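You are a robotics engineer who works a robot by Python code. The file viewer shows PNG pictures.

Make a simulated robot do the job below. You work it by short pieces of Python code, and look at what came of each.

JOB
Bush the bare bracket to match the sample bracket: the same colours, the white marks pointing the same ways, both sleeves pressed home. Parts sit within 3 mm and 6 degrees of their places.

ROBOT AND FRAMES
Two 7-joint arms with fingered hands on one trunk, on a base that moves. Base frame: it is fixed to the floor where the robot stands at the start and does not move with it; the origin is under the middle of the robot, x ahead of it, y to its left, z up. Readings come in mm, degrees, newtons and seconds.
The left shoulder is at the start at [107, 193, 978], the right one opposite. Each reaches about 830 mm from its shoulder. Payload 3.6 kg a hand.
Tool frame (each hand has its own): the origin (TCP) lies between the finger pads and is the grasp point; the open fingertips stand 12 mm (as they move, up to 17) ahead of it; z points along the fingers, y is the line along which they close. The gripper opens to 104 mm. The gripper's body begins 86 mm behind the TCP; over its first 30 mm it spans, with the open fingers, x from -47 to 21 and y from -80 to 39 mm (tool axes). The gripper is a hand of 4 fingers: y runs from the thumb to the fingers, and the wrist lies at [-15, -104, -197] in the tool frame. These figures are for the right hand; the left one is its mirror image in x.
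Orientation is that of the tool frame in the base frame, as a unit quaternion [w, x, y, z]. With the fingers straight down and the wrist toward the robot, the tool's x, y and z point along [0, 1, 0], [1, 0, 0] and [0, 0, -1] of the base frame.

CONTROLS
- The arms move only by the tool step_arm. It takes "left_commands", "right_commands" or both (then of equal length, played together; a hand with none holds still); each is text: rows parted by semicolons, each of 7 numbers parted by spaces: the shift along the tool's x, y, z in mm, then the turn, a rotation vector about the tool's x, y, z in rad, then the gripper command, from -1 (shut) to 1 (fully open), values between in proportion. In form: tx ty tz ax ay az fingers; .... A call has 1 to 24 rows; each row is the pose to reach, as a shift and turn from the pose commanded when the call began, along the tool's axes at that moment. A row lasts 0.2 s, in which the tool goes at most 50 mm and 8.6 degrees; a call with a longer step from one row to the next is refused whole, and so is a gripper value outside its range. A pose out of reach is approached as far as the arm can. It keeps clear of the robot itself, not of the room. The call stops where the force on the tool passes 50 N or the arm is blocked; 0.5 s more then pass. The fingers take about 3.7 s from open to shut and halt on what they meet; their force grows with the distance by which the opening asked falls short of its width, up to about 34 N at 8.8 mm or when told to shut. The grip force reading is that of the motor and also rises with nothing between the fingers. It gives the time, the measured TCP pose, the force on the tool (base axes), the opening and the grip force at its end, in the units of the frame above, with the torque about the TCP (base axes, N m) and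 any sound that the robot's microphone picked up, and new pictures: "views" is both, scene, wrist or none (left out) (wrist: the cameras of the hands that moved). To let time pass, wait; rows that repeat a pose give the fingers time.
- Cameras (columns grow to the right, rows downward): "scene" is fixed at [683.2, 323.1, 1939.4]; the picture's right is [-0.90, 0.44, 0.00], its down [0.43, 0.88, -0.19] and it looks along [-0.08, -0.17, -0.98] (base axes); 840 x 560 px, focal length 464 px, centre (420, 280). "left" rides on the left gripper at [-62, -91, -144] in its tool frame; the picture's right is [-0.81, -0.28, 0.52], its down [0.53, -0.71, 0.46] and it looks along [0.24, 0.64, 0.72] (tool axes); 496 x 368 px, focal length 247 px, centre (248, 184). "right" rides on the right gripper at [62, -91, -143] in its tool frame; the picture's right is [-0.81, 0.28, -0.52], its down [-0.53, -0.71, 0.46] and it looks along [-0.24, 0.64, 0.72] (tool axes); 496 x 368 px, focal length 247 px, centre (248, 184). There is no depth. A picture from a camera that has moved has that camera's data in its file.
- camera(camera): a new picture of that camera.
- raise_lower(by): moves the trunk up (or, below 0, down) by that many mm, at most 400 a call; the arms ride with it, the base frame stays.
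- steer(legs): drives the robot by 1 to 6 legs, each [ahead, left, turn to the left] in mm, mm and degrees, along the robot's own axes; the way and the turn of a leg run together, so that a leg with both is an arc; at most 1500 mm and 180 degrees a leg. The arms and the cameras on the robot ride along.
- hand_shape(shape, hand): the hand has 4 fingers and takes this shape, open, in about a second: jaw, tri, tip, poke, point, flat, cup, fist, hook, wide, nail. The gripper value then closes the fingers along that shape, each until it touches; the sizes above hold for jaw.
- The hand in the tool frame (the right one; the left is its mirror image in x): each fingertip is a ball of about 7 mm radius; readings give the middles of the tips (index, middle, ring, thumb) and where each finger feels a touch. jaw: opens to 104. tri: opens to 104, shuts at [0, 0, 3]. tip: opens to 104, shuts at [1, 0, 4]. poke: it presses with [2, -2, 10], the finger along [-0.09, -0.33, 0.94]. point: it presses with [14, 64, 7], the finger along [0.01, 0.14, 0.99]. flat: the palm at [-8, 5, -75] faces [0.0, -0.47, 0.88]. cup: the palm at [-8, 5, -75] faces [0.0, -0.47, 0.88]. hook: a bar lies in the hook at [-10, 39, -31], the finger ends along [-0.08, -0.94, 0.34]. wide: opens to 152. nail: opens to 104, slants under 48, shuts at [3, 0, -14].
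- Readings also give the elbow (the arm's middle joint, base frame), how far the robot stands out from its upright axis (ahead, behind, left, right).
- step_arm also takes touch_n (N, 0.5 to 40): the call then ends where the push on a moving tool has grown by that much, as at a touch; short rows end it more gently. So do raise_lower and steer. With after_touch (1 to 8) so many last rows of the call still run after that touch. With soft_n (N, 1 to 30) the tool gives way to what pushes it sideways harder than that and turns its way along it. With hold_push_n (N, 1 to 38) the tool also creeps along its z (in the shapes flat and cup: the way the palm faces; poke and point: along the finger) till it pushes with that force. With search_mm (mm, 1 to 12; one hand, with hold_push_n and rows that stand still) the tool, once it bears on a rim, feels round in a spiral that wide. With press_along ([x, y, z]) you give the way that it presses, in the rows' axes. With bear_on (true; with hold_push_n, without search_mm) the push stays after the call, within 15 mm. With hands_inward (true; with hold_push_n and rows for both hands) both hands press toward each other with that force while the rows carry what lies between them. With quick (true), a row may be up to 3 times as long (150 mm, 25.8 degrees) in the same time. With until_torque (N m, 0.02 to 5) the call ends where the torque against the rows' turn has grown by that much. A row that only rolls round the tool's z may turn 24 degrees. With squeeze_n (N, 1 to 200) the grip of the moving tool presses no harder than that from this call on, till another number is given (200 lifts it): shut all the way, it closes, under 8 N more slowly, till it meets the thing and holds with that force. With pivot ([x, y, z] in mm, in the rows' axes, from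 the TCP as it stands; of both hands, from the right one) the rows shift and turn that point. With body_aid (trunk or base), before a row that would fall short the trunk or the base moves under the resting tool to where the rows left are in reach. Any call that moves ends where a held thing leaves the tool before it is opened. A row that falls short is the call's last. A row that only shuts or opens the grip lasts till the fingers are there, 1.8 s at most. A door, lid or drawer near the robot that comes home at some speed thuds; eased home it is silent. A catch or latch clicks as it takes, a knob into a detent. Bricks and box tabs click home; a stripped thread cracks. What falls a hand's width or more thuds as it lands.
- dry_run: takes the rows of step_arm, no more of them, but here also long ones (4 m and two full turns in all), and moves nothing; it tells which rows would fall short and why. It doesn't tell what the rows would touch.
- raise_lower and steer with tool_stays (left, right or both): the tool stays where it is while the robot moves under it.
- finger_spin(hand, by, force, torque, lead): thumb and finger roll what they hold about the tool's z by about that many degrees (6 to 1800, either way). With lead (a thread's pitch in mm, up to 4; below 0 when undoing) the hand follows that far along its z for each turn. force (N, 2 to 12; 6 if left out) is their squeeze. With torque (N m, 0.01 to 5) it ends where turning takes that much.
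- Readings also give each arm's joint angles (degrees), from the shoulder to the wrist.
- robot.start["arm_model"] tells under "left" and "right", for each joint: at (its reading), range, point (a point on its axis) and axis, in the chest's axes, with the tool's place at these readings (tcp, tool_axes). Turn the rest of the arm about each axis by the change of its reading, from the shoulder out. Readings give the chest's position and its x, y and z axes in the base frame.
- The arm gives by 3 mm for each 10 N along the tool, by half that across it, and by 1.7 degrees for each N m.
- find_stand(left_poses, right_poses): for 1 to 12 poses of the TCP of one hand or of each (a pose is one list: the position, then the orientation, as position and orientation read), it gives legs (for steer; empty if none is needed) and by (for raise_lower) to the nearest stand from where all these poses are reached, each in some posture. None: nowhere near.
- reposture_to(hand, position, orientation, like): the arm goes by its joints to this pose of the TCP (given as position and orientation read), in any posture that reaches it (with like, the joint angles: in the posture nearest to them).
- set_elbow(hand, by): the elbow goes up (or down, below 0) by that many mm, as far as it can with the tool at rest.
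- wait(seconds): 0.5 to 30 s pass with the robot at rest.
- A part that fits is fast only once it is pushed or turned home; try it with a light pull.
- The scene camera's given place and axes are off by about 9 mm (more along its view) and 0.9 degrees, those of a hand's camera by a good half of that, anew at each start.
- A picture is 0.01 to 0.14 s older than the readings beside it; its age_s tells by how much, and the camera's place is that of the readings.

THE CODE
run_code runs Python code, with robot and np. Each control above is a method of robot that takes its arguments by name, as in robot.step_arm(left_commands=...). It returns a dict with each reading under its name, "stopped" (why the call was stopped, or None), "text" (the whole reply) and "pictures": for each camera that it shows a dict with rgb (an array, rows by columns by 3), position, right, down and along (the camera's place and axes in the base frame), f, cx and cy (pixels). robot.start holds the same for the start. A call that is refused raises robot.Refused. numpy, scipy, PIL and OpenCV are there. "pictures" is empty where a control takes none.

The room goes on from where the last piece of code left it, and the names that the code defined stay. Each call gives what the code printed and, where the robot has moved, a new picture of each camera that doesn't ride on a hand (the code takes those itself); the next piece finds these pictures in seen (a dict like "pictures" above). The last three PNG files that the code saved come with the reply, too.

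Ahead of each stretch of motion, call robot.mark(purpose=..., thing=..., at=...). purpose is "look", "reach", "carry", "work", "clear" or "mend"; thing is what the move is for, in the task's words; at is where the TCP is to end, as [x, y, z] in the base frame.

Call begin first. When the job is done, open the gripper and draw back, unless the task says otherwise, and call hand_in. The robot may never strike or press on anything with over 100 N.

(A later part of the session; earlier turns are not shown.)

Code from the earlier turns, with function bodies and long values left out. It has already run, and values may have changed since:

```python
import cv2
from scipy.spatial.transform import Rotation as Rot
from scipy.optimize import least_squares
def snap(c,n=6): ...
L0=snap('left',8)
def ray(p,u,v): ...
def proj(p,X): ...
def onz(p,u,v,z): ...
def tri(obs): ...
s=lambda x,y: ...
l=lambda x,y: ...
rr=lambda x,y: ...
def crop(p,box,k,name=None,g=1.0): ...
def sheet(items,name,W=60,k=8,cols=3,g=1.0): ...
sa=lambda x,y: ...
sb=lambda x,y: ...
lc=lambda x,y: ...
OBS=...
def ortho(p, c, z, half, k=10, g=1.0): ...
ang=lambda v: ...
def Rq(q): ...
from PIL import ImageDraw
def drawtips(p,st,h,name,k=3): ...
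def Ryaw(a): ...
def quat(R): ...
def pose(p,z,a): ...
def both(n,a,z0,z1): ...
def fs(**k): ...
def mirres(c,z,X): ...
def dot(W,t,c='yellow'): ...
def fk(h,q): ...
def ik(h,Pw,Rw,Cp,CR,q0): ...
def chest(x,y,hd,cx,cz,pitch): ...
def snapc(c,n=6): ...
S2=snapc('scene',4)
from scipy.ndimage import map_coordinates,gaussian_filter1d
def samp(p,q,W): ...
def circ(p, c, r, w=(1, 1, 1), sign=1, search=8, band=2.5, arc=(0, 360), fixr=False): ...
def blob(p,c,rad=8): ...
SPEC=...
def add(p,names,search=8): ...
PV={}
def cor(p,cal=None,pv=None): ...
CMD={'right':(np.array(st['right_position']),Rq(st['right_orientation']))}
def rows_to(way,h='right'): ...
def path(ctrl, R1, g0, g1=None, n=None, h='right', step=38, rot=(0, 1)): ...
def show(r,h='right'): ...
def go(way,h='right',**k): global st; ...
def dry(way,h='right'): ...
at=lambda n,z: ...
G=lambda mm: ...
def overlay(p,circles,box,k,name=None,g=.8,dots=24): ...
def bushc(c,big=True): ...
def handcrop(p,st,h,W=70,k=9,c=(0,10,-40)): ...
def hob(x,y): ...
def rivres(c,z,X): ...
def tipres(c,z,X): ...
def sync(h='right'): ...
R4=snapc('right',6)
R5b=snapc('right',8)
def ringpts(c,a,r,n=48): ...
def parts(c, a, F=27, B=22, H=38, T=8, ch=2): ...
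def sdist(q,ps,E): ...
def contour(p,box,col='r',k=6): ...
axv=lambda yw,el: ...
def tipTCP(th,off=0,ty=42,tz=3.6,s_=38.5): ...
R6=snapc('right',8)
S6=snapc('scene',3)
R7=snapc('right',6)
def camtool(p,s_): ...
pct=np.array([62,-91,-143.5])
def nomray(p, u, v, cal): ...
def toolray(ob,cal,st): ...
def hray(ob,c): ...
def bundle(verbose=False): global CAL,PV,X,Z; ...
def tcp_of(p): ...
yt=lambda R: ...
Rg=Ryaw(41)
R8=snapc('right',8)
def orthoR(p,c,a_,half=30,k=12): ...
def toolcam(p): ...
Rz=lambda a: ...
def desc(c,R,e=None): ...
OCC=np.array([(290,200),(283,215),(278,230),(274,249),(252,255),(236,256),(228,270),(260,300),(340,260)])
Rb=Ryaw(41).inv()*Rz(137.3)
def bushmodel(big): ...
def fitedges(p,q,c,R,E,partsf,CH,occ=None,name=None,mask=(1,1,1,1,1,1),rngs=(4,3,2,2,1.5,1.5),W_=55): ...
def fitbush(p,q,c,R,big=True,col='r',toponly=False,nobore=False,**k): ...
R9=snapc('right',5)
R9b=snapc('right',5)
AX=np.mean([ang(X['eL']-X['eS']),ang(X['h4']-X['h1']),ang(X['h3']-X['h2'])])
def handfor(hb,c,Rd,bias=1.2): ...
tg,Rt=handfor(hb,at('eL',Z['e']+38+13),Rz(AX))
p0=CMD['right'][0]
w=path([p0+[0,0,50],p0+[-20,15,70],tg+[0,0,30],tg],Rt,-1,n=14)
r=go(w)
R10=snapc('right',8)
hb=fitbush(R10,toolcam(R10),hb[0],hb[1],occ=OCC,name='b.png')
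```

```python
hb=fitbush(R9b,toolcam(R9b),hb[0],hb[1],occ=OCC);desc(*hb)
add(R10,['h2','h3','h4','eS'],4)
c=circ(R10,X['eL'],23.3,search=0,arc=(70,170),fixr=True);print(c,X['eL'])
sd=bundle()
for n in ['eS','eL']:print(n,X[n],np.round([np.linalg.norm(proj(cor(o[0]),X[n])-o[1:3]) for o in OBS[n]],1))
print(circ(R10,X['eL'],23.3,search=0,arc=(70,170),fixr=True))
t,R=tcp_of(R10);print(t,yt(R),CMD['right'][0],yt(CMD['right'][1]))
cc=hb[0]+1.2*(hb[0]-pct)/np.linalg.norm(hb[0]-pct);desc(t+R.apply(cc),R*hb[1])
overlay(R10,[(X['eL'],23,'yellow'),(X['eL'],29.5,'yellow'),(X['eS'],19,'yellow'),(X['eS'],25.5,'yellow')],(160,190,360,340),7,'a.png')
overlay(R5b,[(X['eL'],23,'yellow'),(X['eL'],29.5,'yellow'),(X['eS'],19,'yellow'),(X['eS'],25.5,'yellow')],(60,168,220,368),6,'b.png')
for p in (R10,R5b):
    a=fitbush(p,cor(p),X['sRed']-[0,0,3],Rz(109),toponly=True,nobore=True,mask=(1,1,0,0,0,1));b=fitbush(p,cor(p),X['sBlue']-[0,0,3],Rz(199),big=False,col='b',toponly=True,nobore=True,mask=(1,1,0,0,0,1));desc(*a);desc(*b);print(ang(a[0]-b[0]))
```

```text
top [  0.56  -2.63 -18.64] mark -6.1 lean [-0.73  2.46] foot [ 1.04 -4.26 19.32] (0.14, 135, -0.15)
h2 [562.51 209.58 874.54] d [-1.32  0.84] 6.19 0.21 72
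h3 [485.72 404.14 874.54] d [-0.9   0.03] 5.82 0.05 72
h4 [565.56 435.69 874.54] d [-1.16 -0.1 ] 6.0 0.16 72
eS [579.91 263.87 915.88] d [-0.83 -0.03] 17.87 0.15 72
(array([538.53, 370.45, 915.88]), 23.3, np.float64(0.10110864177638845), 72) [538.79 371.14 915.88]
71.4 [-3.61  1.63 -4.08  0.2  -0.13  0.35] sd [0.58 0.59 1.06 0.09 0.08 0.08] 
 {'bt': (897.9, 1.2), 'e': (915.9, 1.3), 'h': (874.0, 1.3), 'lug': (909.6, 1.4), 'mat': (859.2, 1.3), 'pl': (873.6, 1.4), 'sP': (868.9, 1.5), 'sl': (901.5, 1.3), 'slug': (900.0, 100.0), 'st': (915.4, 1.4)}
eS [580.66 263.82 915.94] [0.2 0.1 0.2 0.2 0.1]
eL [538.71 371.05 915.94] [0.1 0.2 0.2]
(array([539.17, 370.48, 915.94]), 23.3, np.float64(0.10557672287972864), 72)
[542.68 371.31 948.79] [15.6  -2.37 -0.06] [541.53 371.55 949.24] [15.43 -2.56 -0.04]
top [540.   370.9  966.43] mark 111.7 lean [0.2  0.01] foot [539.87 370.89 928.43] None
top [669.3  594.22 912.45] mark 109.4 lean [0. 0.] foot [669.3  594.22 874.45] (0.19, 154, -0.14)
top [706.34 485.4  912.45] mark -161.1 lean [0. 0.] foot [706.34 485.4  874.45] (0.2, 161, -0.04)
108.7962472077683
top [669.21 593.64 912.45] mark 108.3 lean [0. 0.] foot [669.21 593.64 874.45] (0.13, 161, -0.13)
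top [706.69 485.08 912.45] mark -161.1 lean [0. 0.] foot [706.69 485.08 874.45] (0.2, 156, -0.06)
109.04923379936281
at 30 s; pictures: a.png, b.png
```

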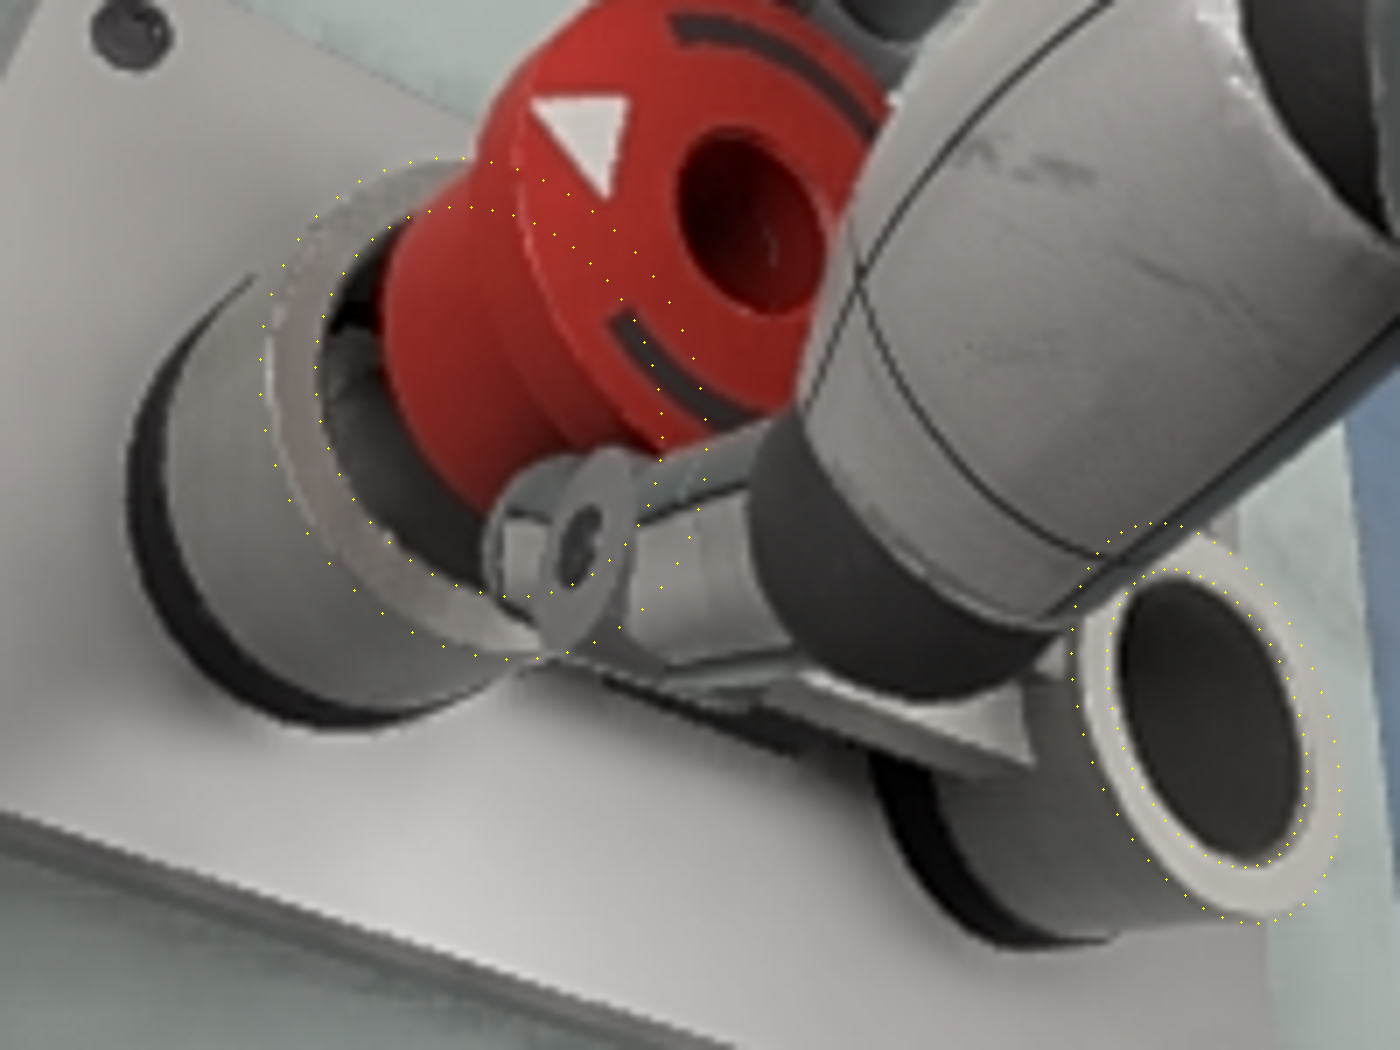

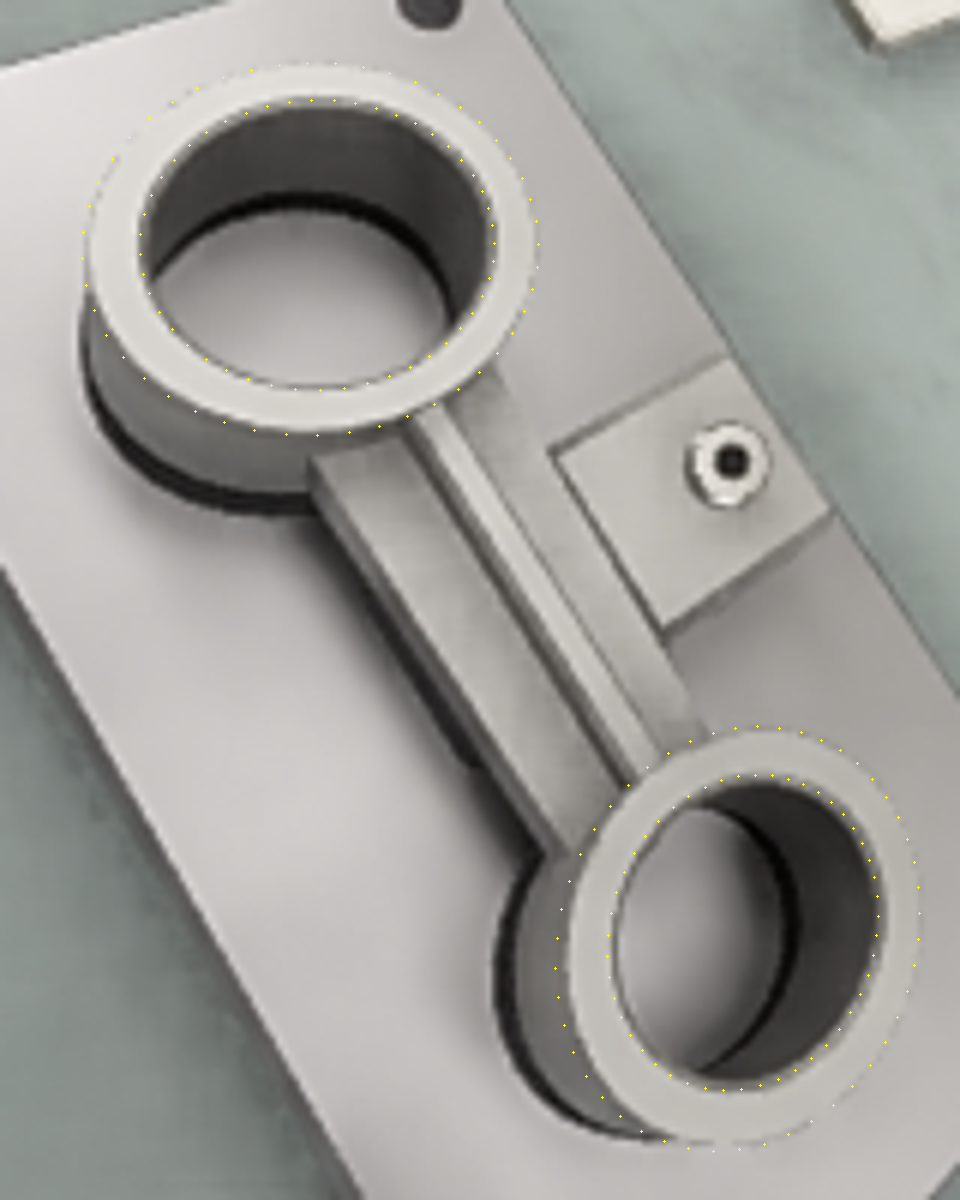

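```python
CMD['right']=(t,R);tg=t+[-1.1,0,0]
robot.mark(purpose='carry',thing='large red bush',at=(tg-[0,0,21]).tolist())
r=go([(tg-[0,0,d],R,-1) for d in (4,8,11,14,17,19,21)],touch_n=4)
R11=snapc('right',6)
hb2=fitbush(R11,toolcam(R11),hb[0],hb[1],occ=OCC,toponly=True,name='a.png');desc(*hb2)
desc(*fitbush(R10,toolcam(R10),hb[0],hb[1],occ=OCC,toponly=True))
```

```text
t 32.1 stop None pos [541.4, 369.9, 929.0] yaw/tilt [15.11 -2.38 -0.09] F [0.1, -0.6, 0.6] T [0.01, 0.05, 0.01] gap 36.2 grip 10.6
right_shape: tri
right_fingertips: [[8.7, 22.7, 4.9], [-7.7, 22.7, 3.7], [-25.1, -4.0, -65.8], [0.4, -30.1, 3.0]]
right_touch: [[8.3, 20.3, 2.7], [-6.1, 17.4, 3.6], -, [0.4, -26.9, -2.1]]
right_joint angles: [117.8, 1.2, -96.3, 108.3, -130.1, 96.7, -73.5]
right_elbow: [566.9, 72.1, 1151.5]
right joints allow a turn about the tool's z of: [80.0, -80.0]
chest position: [202.5, 150.0, 1170.1]
top [ -0.1   -1.59 -17.05] mark -7.4 lean [-0.74  1.29] foot [ 0.39 -2.44 20.94] (0.14, 114, -0.15)
top [  0.06  -1.7  -17.46] mark -6.1 lean [-0.98  1.65] foot [ 0.71 -2.79 20.52] (0.14, 114, -0.17)
at 32 s; pictures: scene, a.png
```

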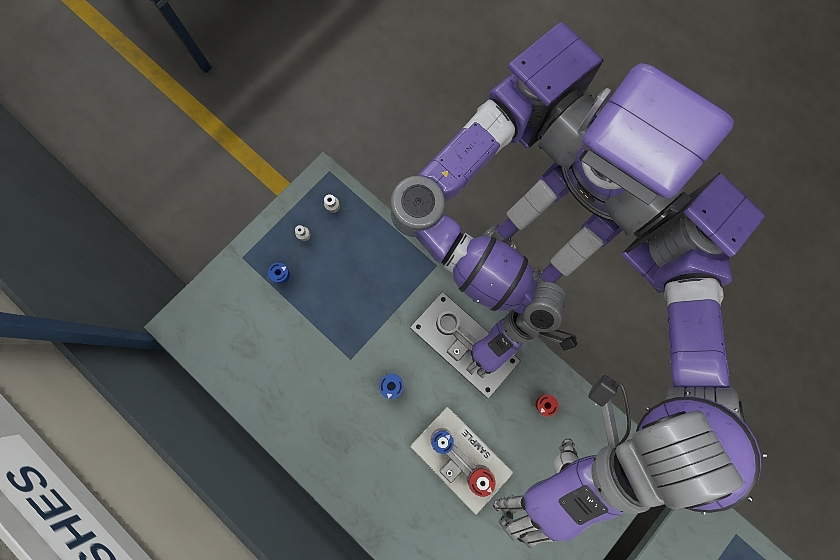

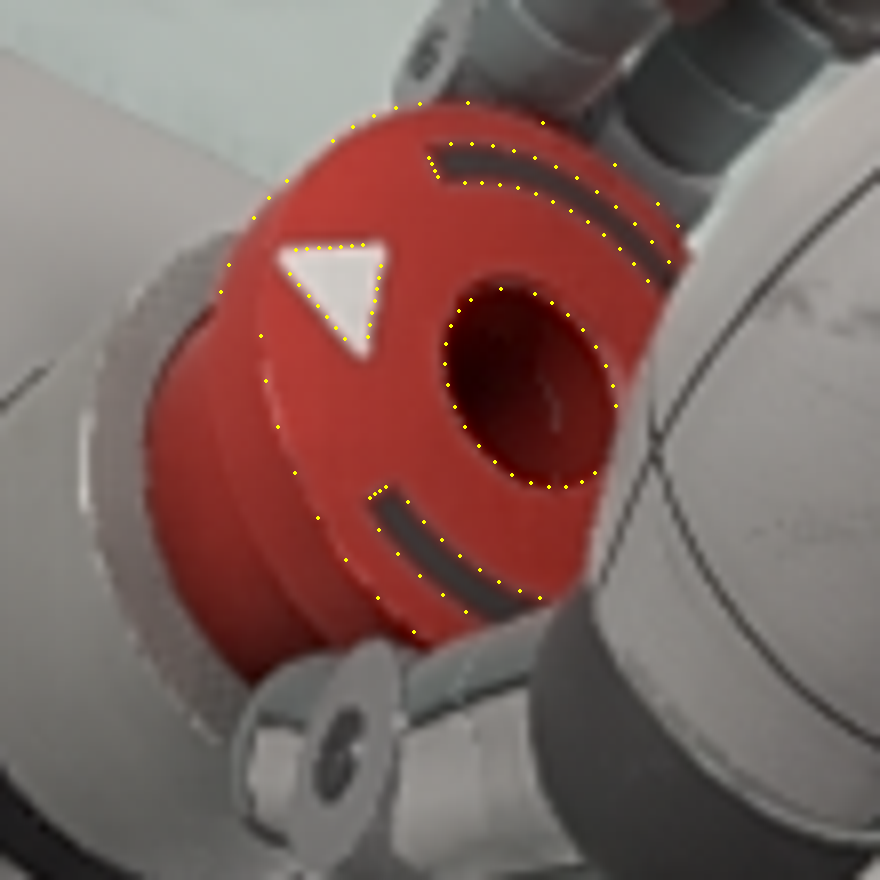

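```python
p0,R=CMD['right']
robot.mark(purpose='clear',thing='large red bush',at=p0.tolist())
r=go([(p0,R,G(64))])
R12=snapc('right',2);R12=snapc('right',6)
crop(R12,(160,150,360,340),6,'a.png',g=.8)
def locate(p,names,search=4):
    ob=[]
    for n in names:
        r0,w,sg=SPEC[n];c,r_,e,k=circ(p,X[n],r0,w,sg,search=search);print(' ',n,(c-X[n])[:2],round(r_,1),round(e,2),k,end='')
        if k>40 and e<.4: ob.append((n,proj(cor(p),c)))
    so=least_squares(lambda x:np.concatenate([x/[.8,.8,.8,.12,.12,.12]]+[(proj(cor(p,None,{id(p):x}),X[n])-uv)/.3 for n,uv in ob]),np.zeros(6),loss='soft_l1',f_scale=2)
    PV[id(p)]=so.x;t,R=tcp_of(p);print('\ntcp',t,yt(R),'cmd',CMD['right'][0],yt(CMD['right'][1]),round(so.cost,1));return t,R
t,R=locate(R12,['h2','h3','h4'])
```

```text
t 33.6 stop None pos [541.2, 369.8, 928.6] yaw/tilt [15.11 -2.38 -0.09] F [-0.3, -0.9, -0.4] T [-0.01, -0.02, 0.01] gap 64.4 grip 0.1
right_mean force: [0.19, 0.11, 0.33]
right_shape: tri
right_fingertips: [[8.9, 39.4, 4.0], [-8.6, 38.8, 3.8], [-25.2, -7.2, -55.4], [0.2, -41.7, 2.4]]
right_joint angles: [117.8, 1.2, -96.3, 108.4, -130.1, 96.7, -73.5]
right_elbow: [566.7, 71.6, 1152.4]
right joints allow a turn about the tool's z of: [80.0, -80.0]
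chest position: [202.6, 150.0, 1170.1]
  h2 [ 1.45 -0.85] 6.3 0.21 72  h3 [0.81 0.35] 5.9 0.1 72  h4 [1.14 0.66] 6.1 0.19 72
tcp [540.8  371.43 928.29] [15.22 -2.23 -0.08] cmd [541.58 371.31 927.79] [15.6  -2.37 -0.06] 1.1
at 34 s; pictures: scene, a.png
```

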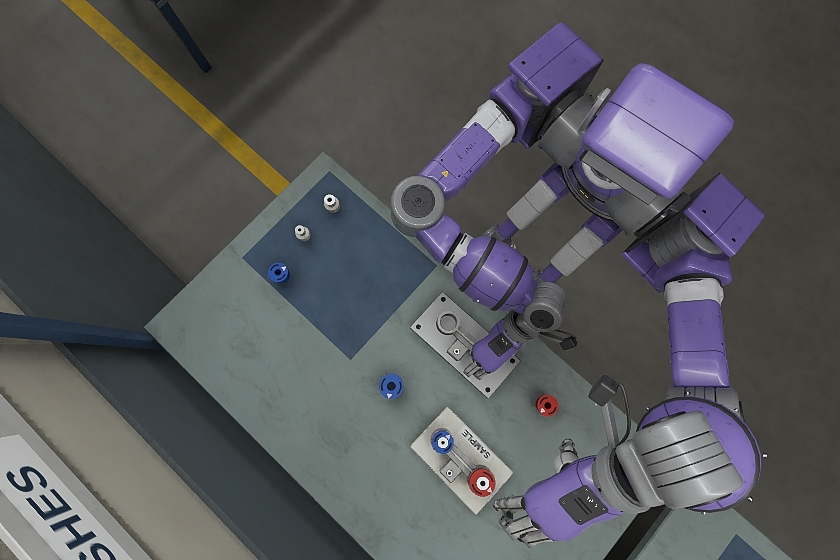

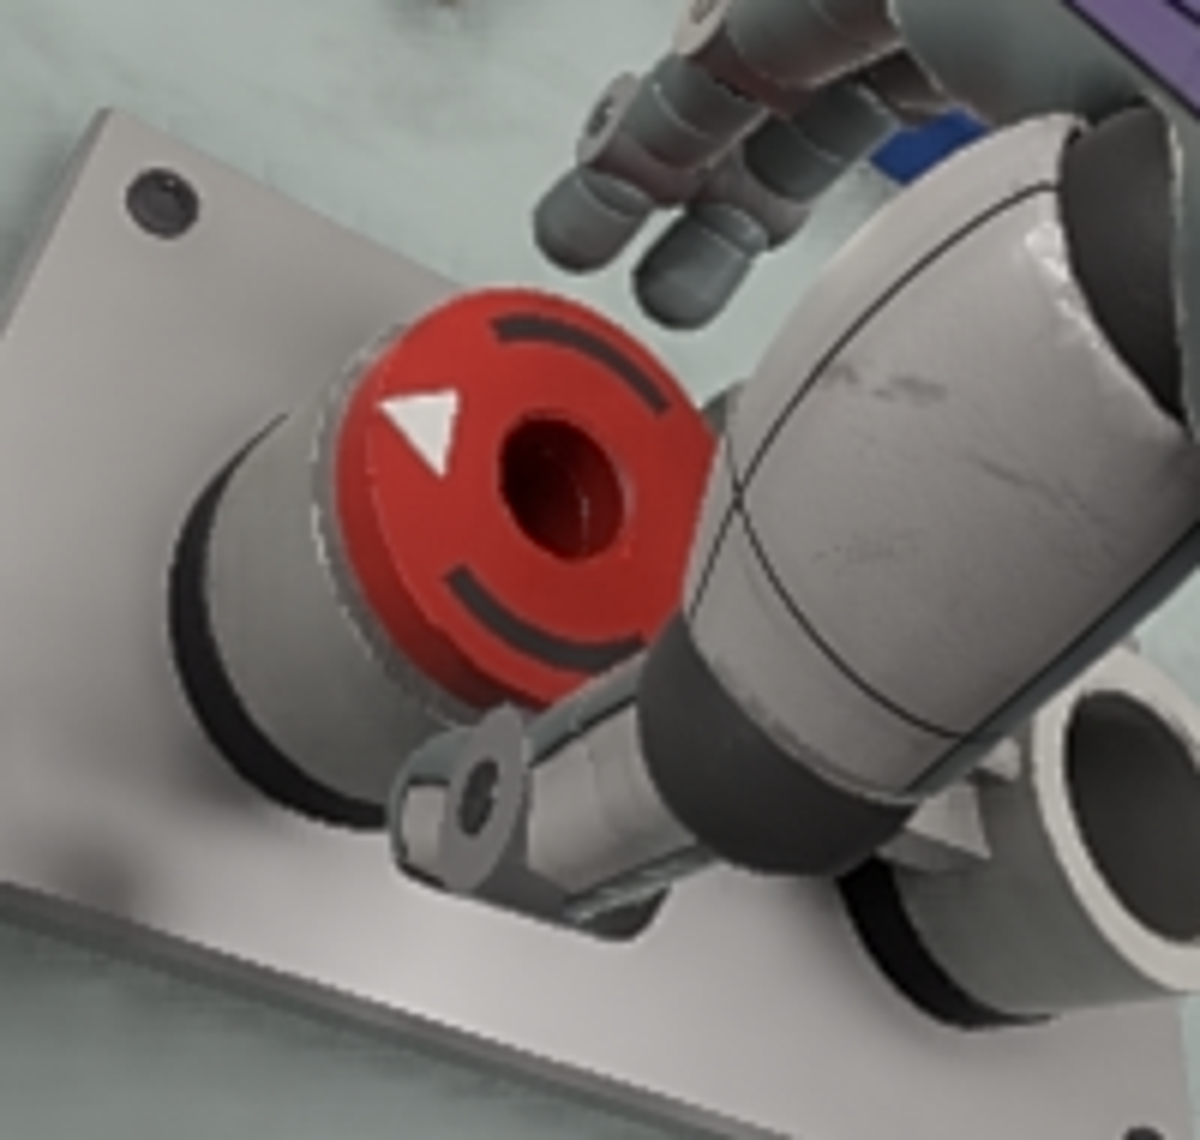

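```python
OCC2=np.array([(290,200),(283,215),(278,230),(274,250),(247,271),(240,268),(222,282),(260,310),(340,260)])
desc(*fitbush(R12,cor(R12),at('eL',924),Rz(112),toponly=True,occ=OCC2,name='a.png'))
for z in (923,924,925):
    desc(*fitbush(R12,cor(R12),at('eL',z),Rz(112),toponly=True,occ=OCC2,mask=(1,1,0,0,0,1)))
print(X['eL'])
overlay(R12,[(X['eL'],27,'yellow'),(X['eL'],29,'cyan')],(200,185,290,280),10,'b.png')
crop(R10,(105,5,195,90),10,'c.png',g=.8)
```

```text
top [538.15 370.9  928.61] mark 114.0 lean [0.41 0.16] foot [537.89 370.8  890.61] (0.19, 155, -0.15)
top [542.07 370.09 923.  ] mark 113.3 lean [0. 0.] foot [542.07 370.09 885.  ] (0.51, 149, 0.13)
top [541.48 370.14 924.  ] mark 113.6 lean [0. 0.] foot [541.48 370.14 886.  ] (0.38, 157, 0.13)
top [540.75 370.29 925.  ] mark 113.7 lean [0. 0.] foot [540.75 370.29 887.  ] (0.29, 156, 0.06)
[538.71 371.05 915.94]
at 34 s; pictures: a.png, b.png, c.png
```

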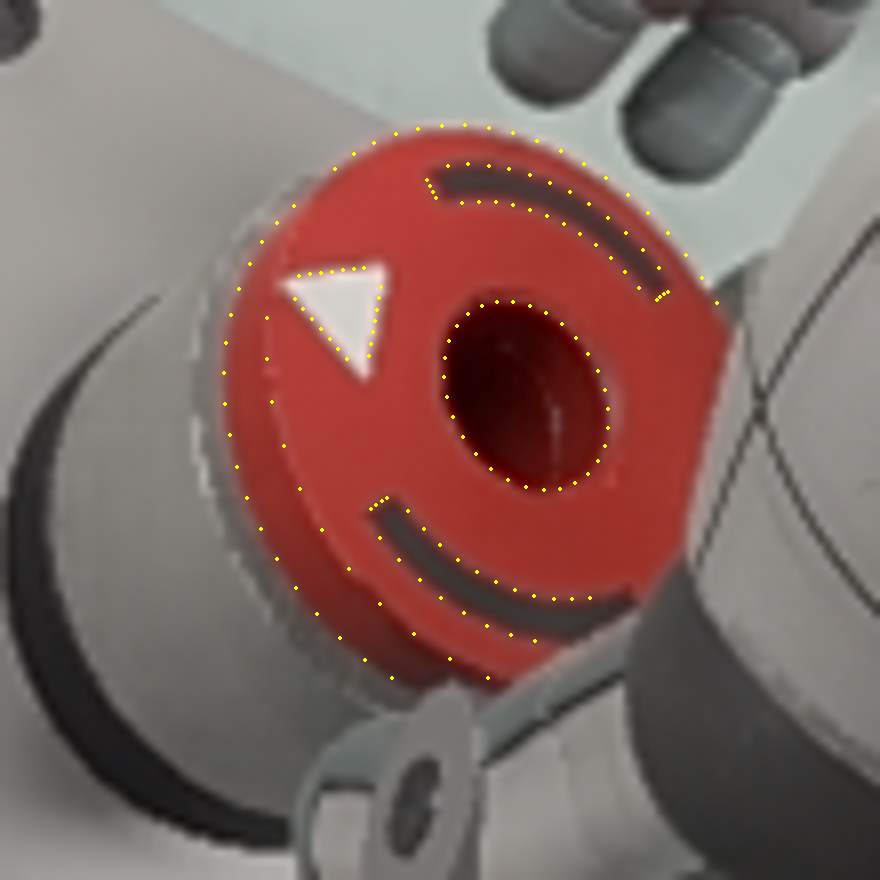

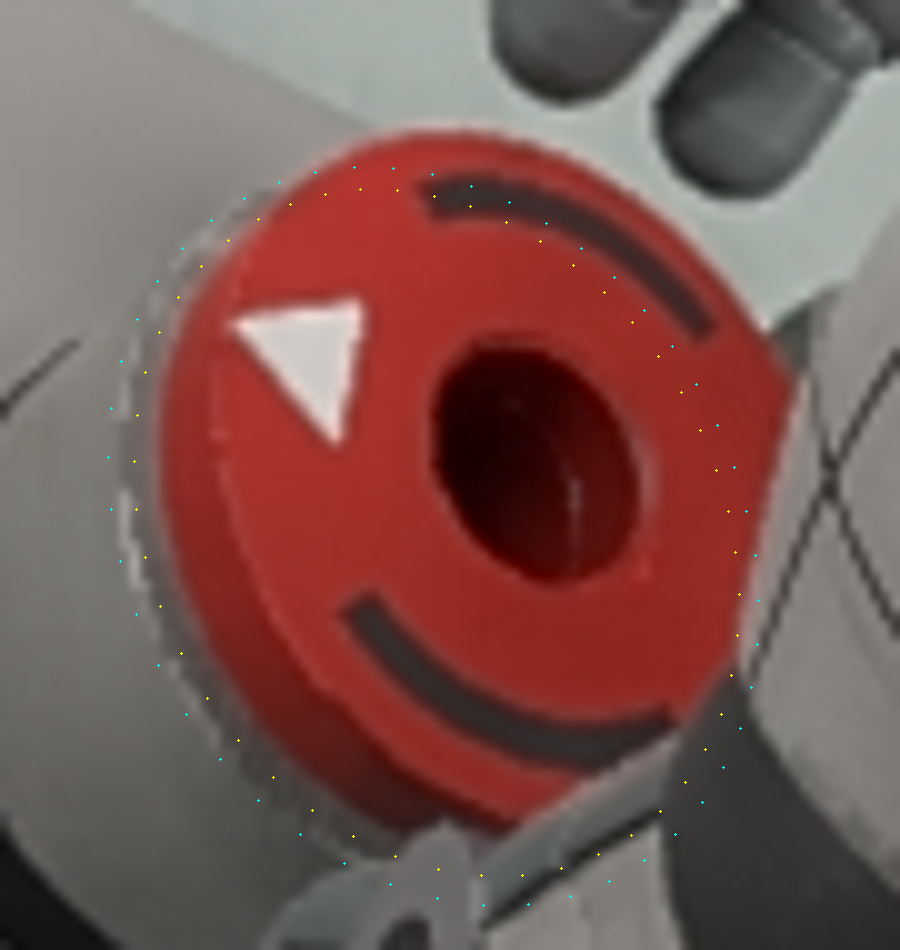

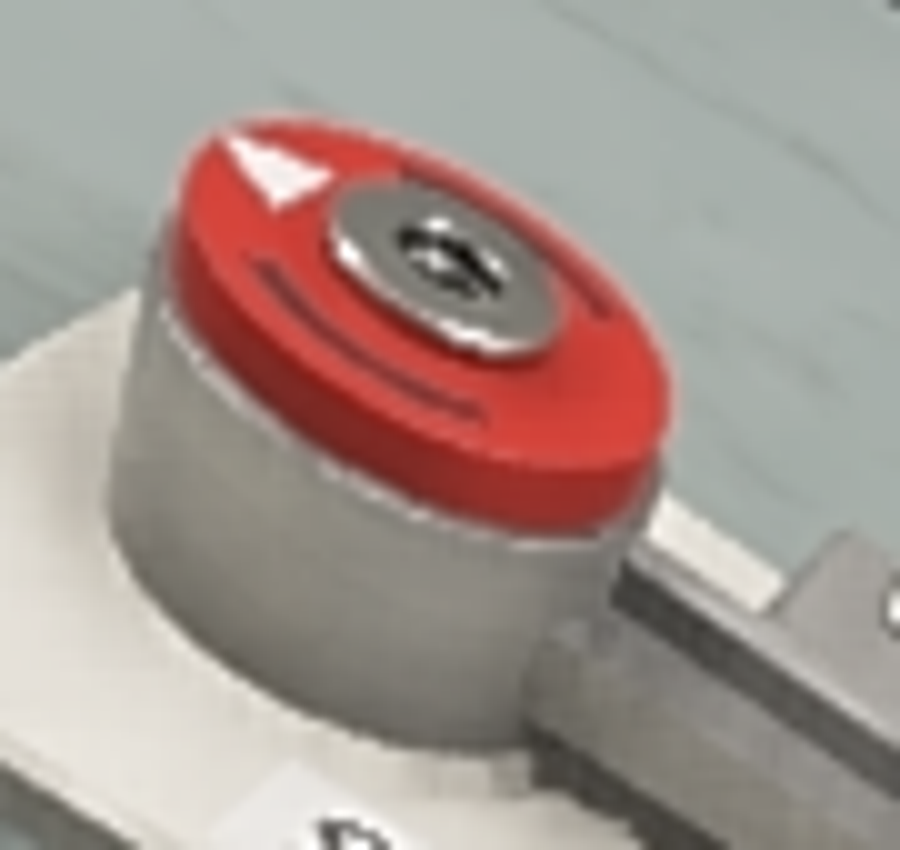

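```python
CMD['right']=(t,R);Rp=Ryaw(15.2)
robot.mark(purpose='work',thing='large red bush',at=at('eL',934).tolist())
r=go([(at('eL',936)+[1,0,0],Rp,G(64)),(at('eL',942),Rp,G(60)),(at('eL',942),Rp,G(21))])
p0=CMD['right'][0]
r=go([(p0,Rp,G(21))]*8,hold_push_n=22)
R13=snapc('right',6)
crop(R13,(160,150,360,340),6,'a.png',g=.8)
t,R=locate(R13,['h2','h3','h4'])
overlay(R13,[(X['eL'],27,'yellow'),(X['eL'],29,'cyan')],(200,185,290,280),10,'b.png')
```

```text
t 35.9 stop None pos [539.5, 369.5, 943.7] yaw/tilt [15.27 -0.07  0.09] F [1.2, 0.2, -0.6] T [-0.02, 0.02, 0.0] gap 20.9 grip 0.0
right_shape: tri
right_fingertips: [[7.5, 16.0, 3.2], [-8.7, 15.1, 2.3], [-25.2, -7.2, -55.4], [-0.4, -14.1, 3.2]]
right_joint angles: [118.7, 2.0, -93.7, 108.4, -126.9, 96.7, -74.9]
right_elbow: [566.5, 68.3, 1158.4]
right joints allow a turn about the tool's z of: [80.0, -70.0]
chest position: [202.6, 150.0, 1170.1]
t 38.0 stop None pos [538.3, 371.2, 939.1] yaw/tilt [15.37  0.23  0.46] F [-1.0, -1.4, 21.7] T [-0.07, 0.37, 0.08] gap 19.5 grip 0.1
right_mean force: [-0.86, -1.63, 17.93]
right_shape: tri
right_fingertips: [[8.7, 17.3, 3.9], [-8.5, 16.7, 4.0], [-25.2, -7.2, -55.4], [-0.9, -16.9, 2.9]]
right_touch: [-, [-11.9, 14.5, 11.8], -, [3.2, -21.0, 12.0]]
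right_joint angles: [118.1, 2.0, -94.0, 108.0, -127.4, 96.0, -74.9]
right_elbow: [567.4, 67.3, 1155.6]
right joints allow a turn about the tool's z of: [80.0, -70.0]
chest position: [201.9, 149.6, 1170.0]
heard: snap
  h2 [ 1.31 -0.88] 6.3 0.25 72  h3 [0.77 0.39] 5.9 0.1 72  h4 [1.   0.61] 6.0 0.19 72
tcp [537.74 371.86 938.54] [15.3   0.29  0.45] cmd [538.3 371.2 939.1] [15.37  0.23  0.46] 1.2
at 38 s; pictures: scene, a.png, b.png
```

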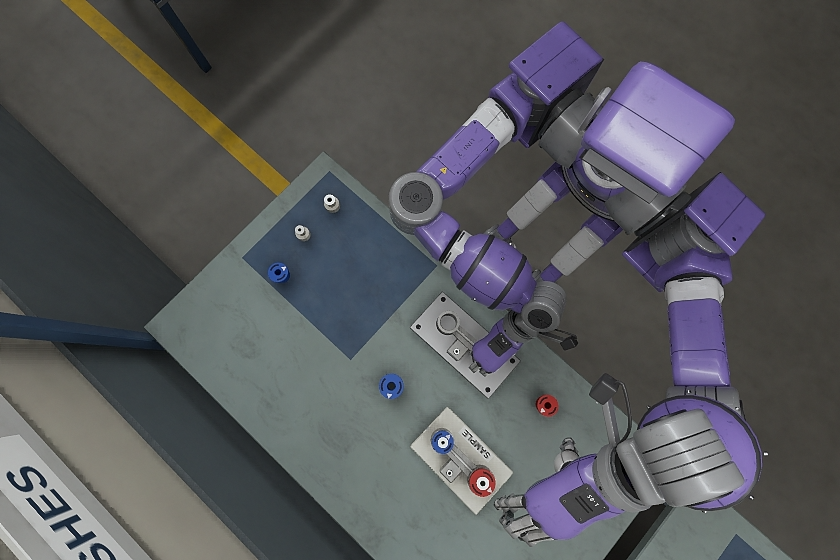

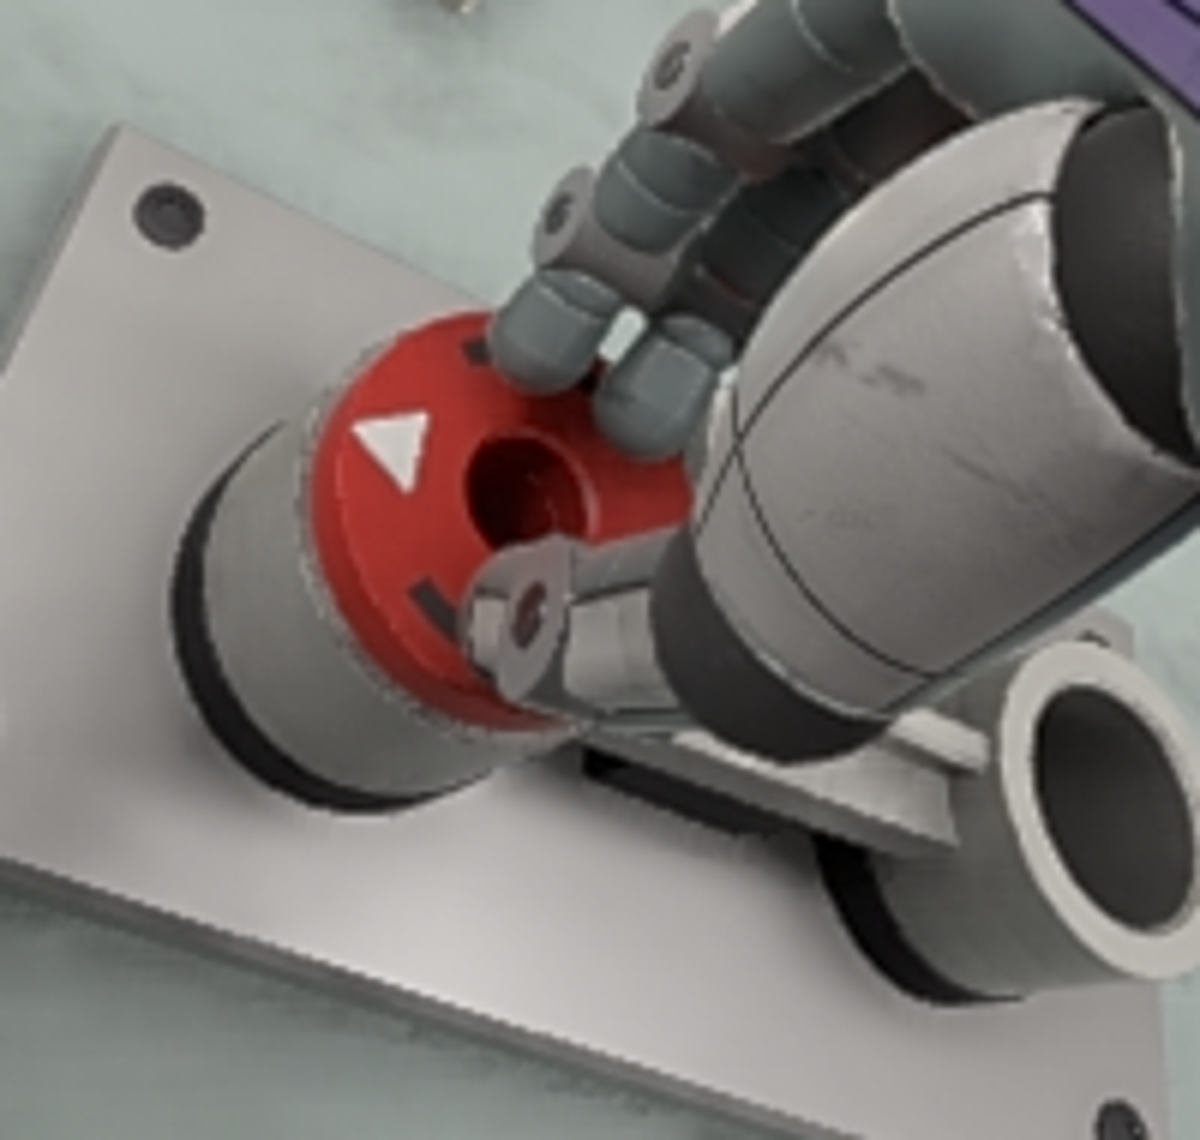

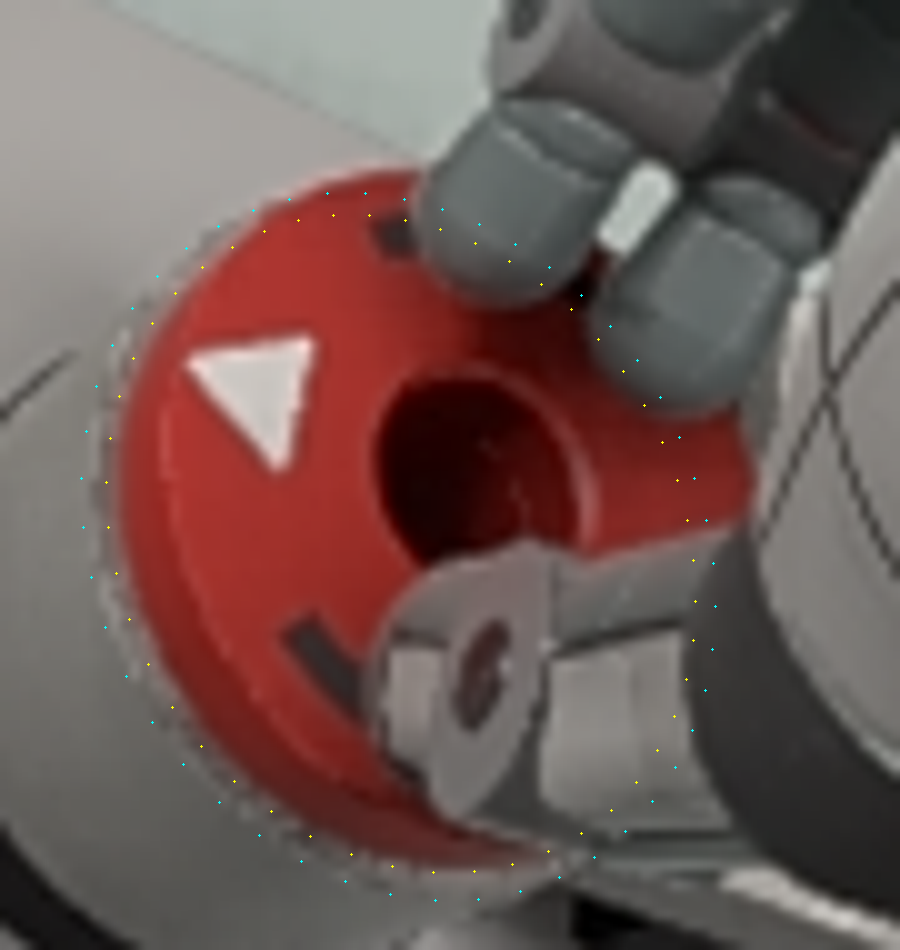

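```python
OCC3=np.array([(242,198),(240,208),(248,216),(258,215),(260,223),(268,228),(274,226),(275,237),(258,241),(252,238),(240,243),(235,254),(244,268),(260,272),(330,260),(300,190)])
desc(*fitbush(R13,cor(R13),at('eL',926),Rz(113),toponly=True,occ=OCC3,name='a.png'))
for z in (924,925,926):
    desc(*fitbush(R13,cor(R13),at('eL',z),Rz(113),toponly=True,occ=OCC3,mask=(1,1,0,0,0,1)))
# height of the small eye's rim from its outer edge in three views
for z in (915,916,917,918):
    print(z,[np.r_[(c:=circ(p,at('eS',z),24.5,sign=-1,search=0,band=1.5,arc=a))[0][:2],c[1]] for p,a in [(R5b,(0,360)),(R13,(0,360)),(L0,(0,360)),(S2,(0,360))]])
overlay(R10,[(np.r_[669.3,594.2,912.45],27,'yellow'),(np.r_[669.3,594.2,904.45],27,'yellow'),(np.r_[669.3,594.2,904.45],28.5,'cyan'),(np.r_[669.3,594.2,869],29,'cyan')],(105,5,195,90),10,'c.png')
overlay(R13,[(at('eL',925.3),27,'yellow'),(at('eL',917.3),27,'yellow'),(at('eL',917.3),28.5,'cyan'),(at('eL',917.3-35.45),29,'cyan')],(180,185,290,295),9,'b.png')
```

```text
top [538.13 370.89 927.03] mark 113.5 lean [0.09 0.08] foot [538.08 370.83 889.03] (0.12, 94, -0.09)
top [539.9  370.51 924.  ] mark 113.0 lean [0. 0.] foot [539.9  370.51 886.  ] (0.27, 97, 0.02)
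top [539.32 370.61 925.  ] mark 113.2 lean [0. 0.] foot [539.32 370.61 887.  ] (0.17, 97, -0.01)
top [538.74 370.73 926.  ] mark 113.3 lean [0. 0.] foot [538.74 370.73 888.  ] (0.1, 96, -0.05)
915 [array([581.6 , 263.66,  24.82]), array([582.88, 261.99,  25.15]), array([581.34, 264.6 ,  25.  ]), array([580.52, 263.78,  24.75])]
916 [array([581.28, 263.72,  24.71]), array([581.94, 262.87,  24.98]), array([581.01, 264.39,  24.94]), array([580.62, 263.84,  24.72])]
917 [array([580.96, 263.78,  24.6 ]), array([581.02, 263.75,  24.82]), array([580.68, 264.17,  24.88]), array([580.71, 263.9 ,  24.7 ])]
918 [array([580.63, 263.83,  24.49]), array([580.11, 264.61,  24.68]), array([580.36, 263.95,  24.81]), array([580.81, 263.96,  24.67])]
at 38 s; pictures: a.png, c.png, b.png
```

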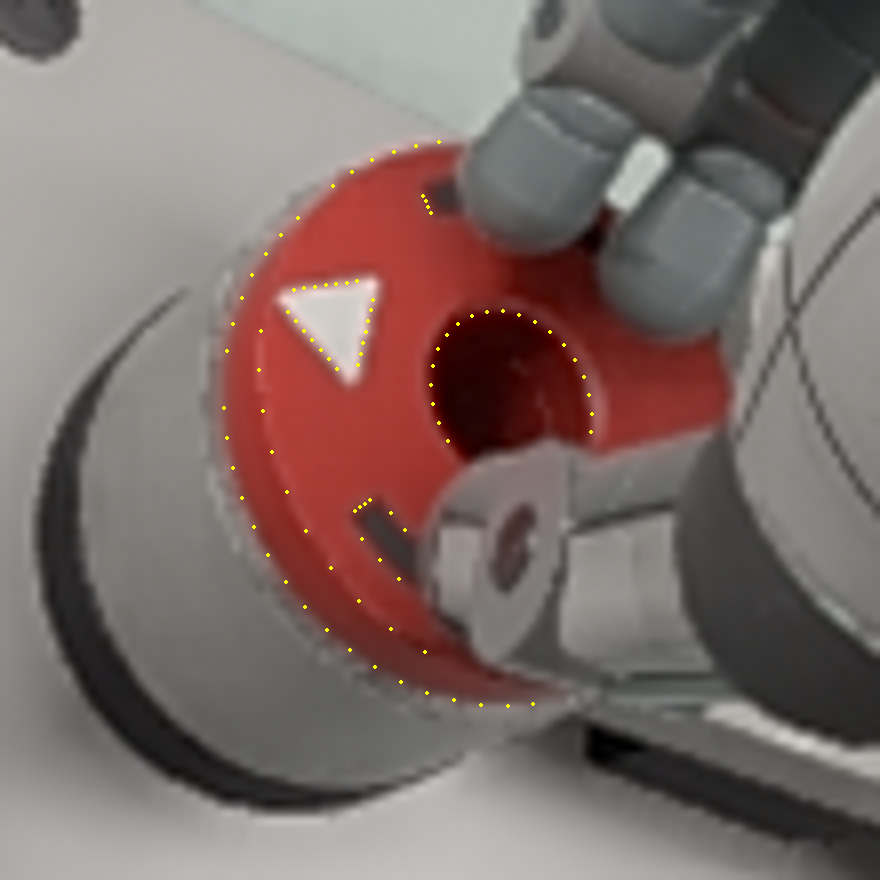

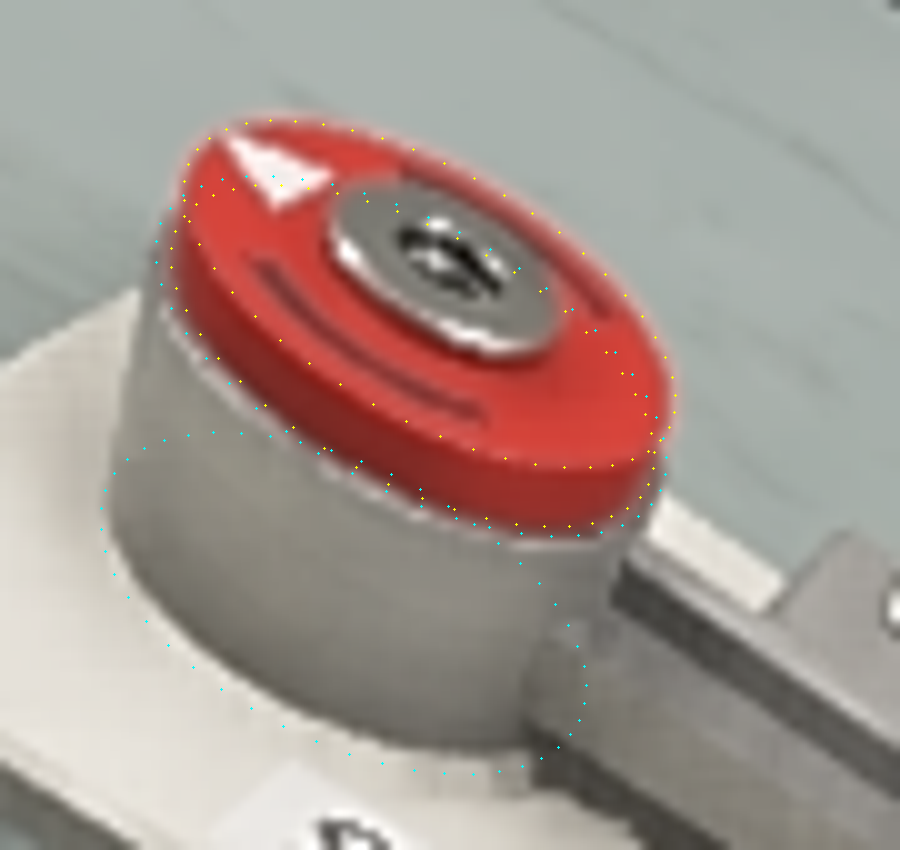

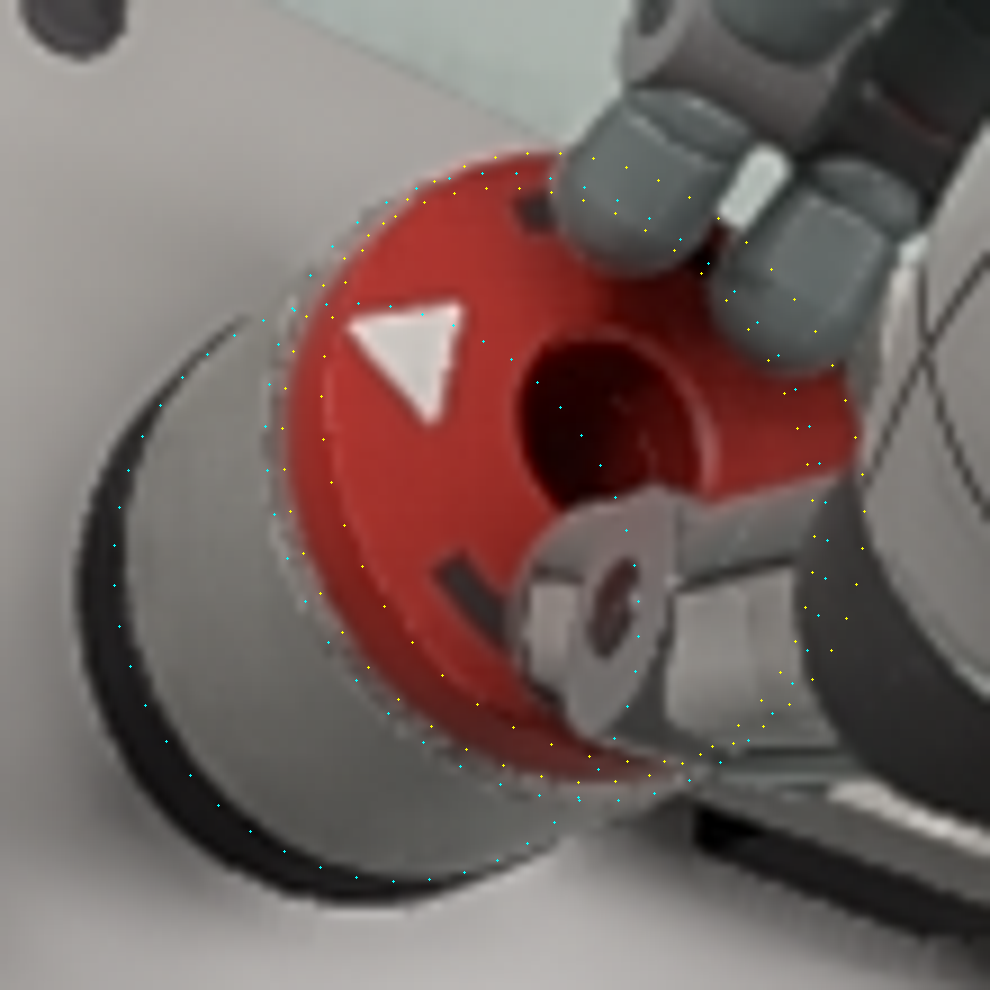

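```python
CMD['right']=(t,Rp)
robot.mark(purpose='reach',thing='small blue bush',at=at('blueS',882).tolist())
Rg=Ryaw(10)
w=path([t+[0,0,55],at('blueS',1000),at('blueS',932)],Rg,G(24),G(66));w=[(a,b,min(G(66),G(24)+(c-G(24))*1.25)) for a,b,c in w]
r=go(w)
R14=snapc('right',8);st14=r;S14=snapc('scene',4)
drawtips(R14,r,'right','a.png')
desc(*fitbush(S14,cor(S14),at('eL',925.6),Rz(113),toponly=True,mask=(1,1,0,0,0,1),rngs=(1.5,1,1)))
```

```text
t 42.1 stop None pos [880.4, -14.5, 922.6] yaw/tilt [10.3  -0.1  -0.23] F [0.0, -0.2, 0.6] T [0.01, -0.04, -0.02] gap 66.4 grip 0.2
right_shape: tri
right_fingertips: [[8.8, 39.6, 4.2], [-8.1, 39.7, 3.8], [-25.2, -7.2, -55.4], [0.5, -41.0, 2.9]]
right_joint angles: [114.8, 52.3, -91.6, 74.4, -111.2, 52.7, -145.5]
right_elbow: [533.9, -199.2, 1146.8]
right joints allow a turn about the tool's z of: [90.0, -10.0]
chest position: [202.8, 150.4, 1171.1]
top [538.02 370.98 925.6 ] mark 113.7 lean [0. 0.] foot [538.02 370.98 887.6 ] (0.12, 181, -0.07)
at 42 s; pictures: scene, a.png
```

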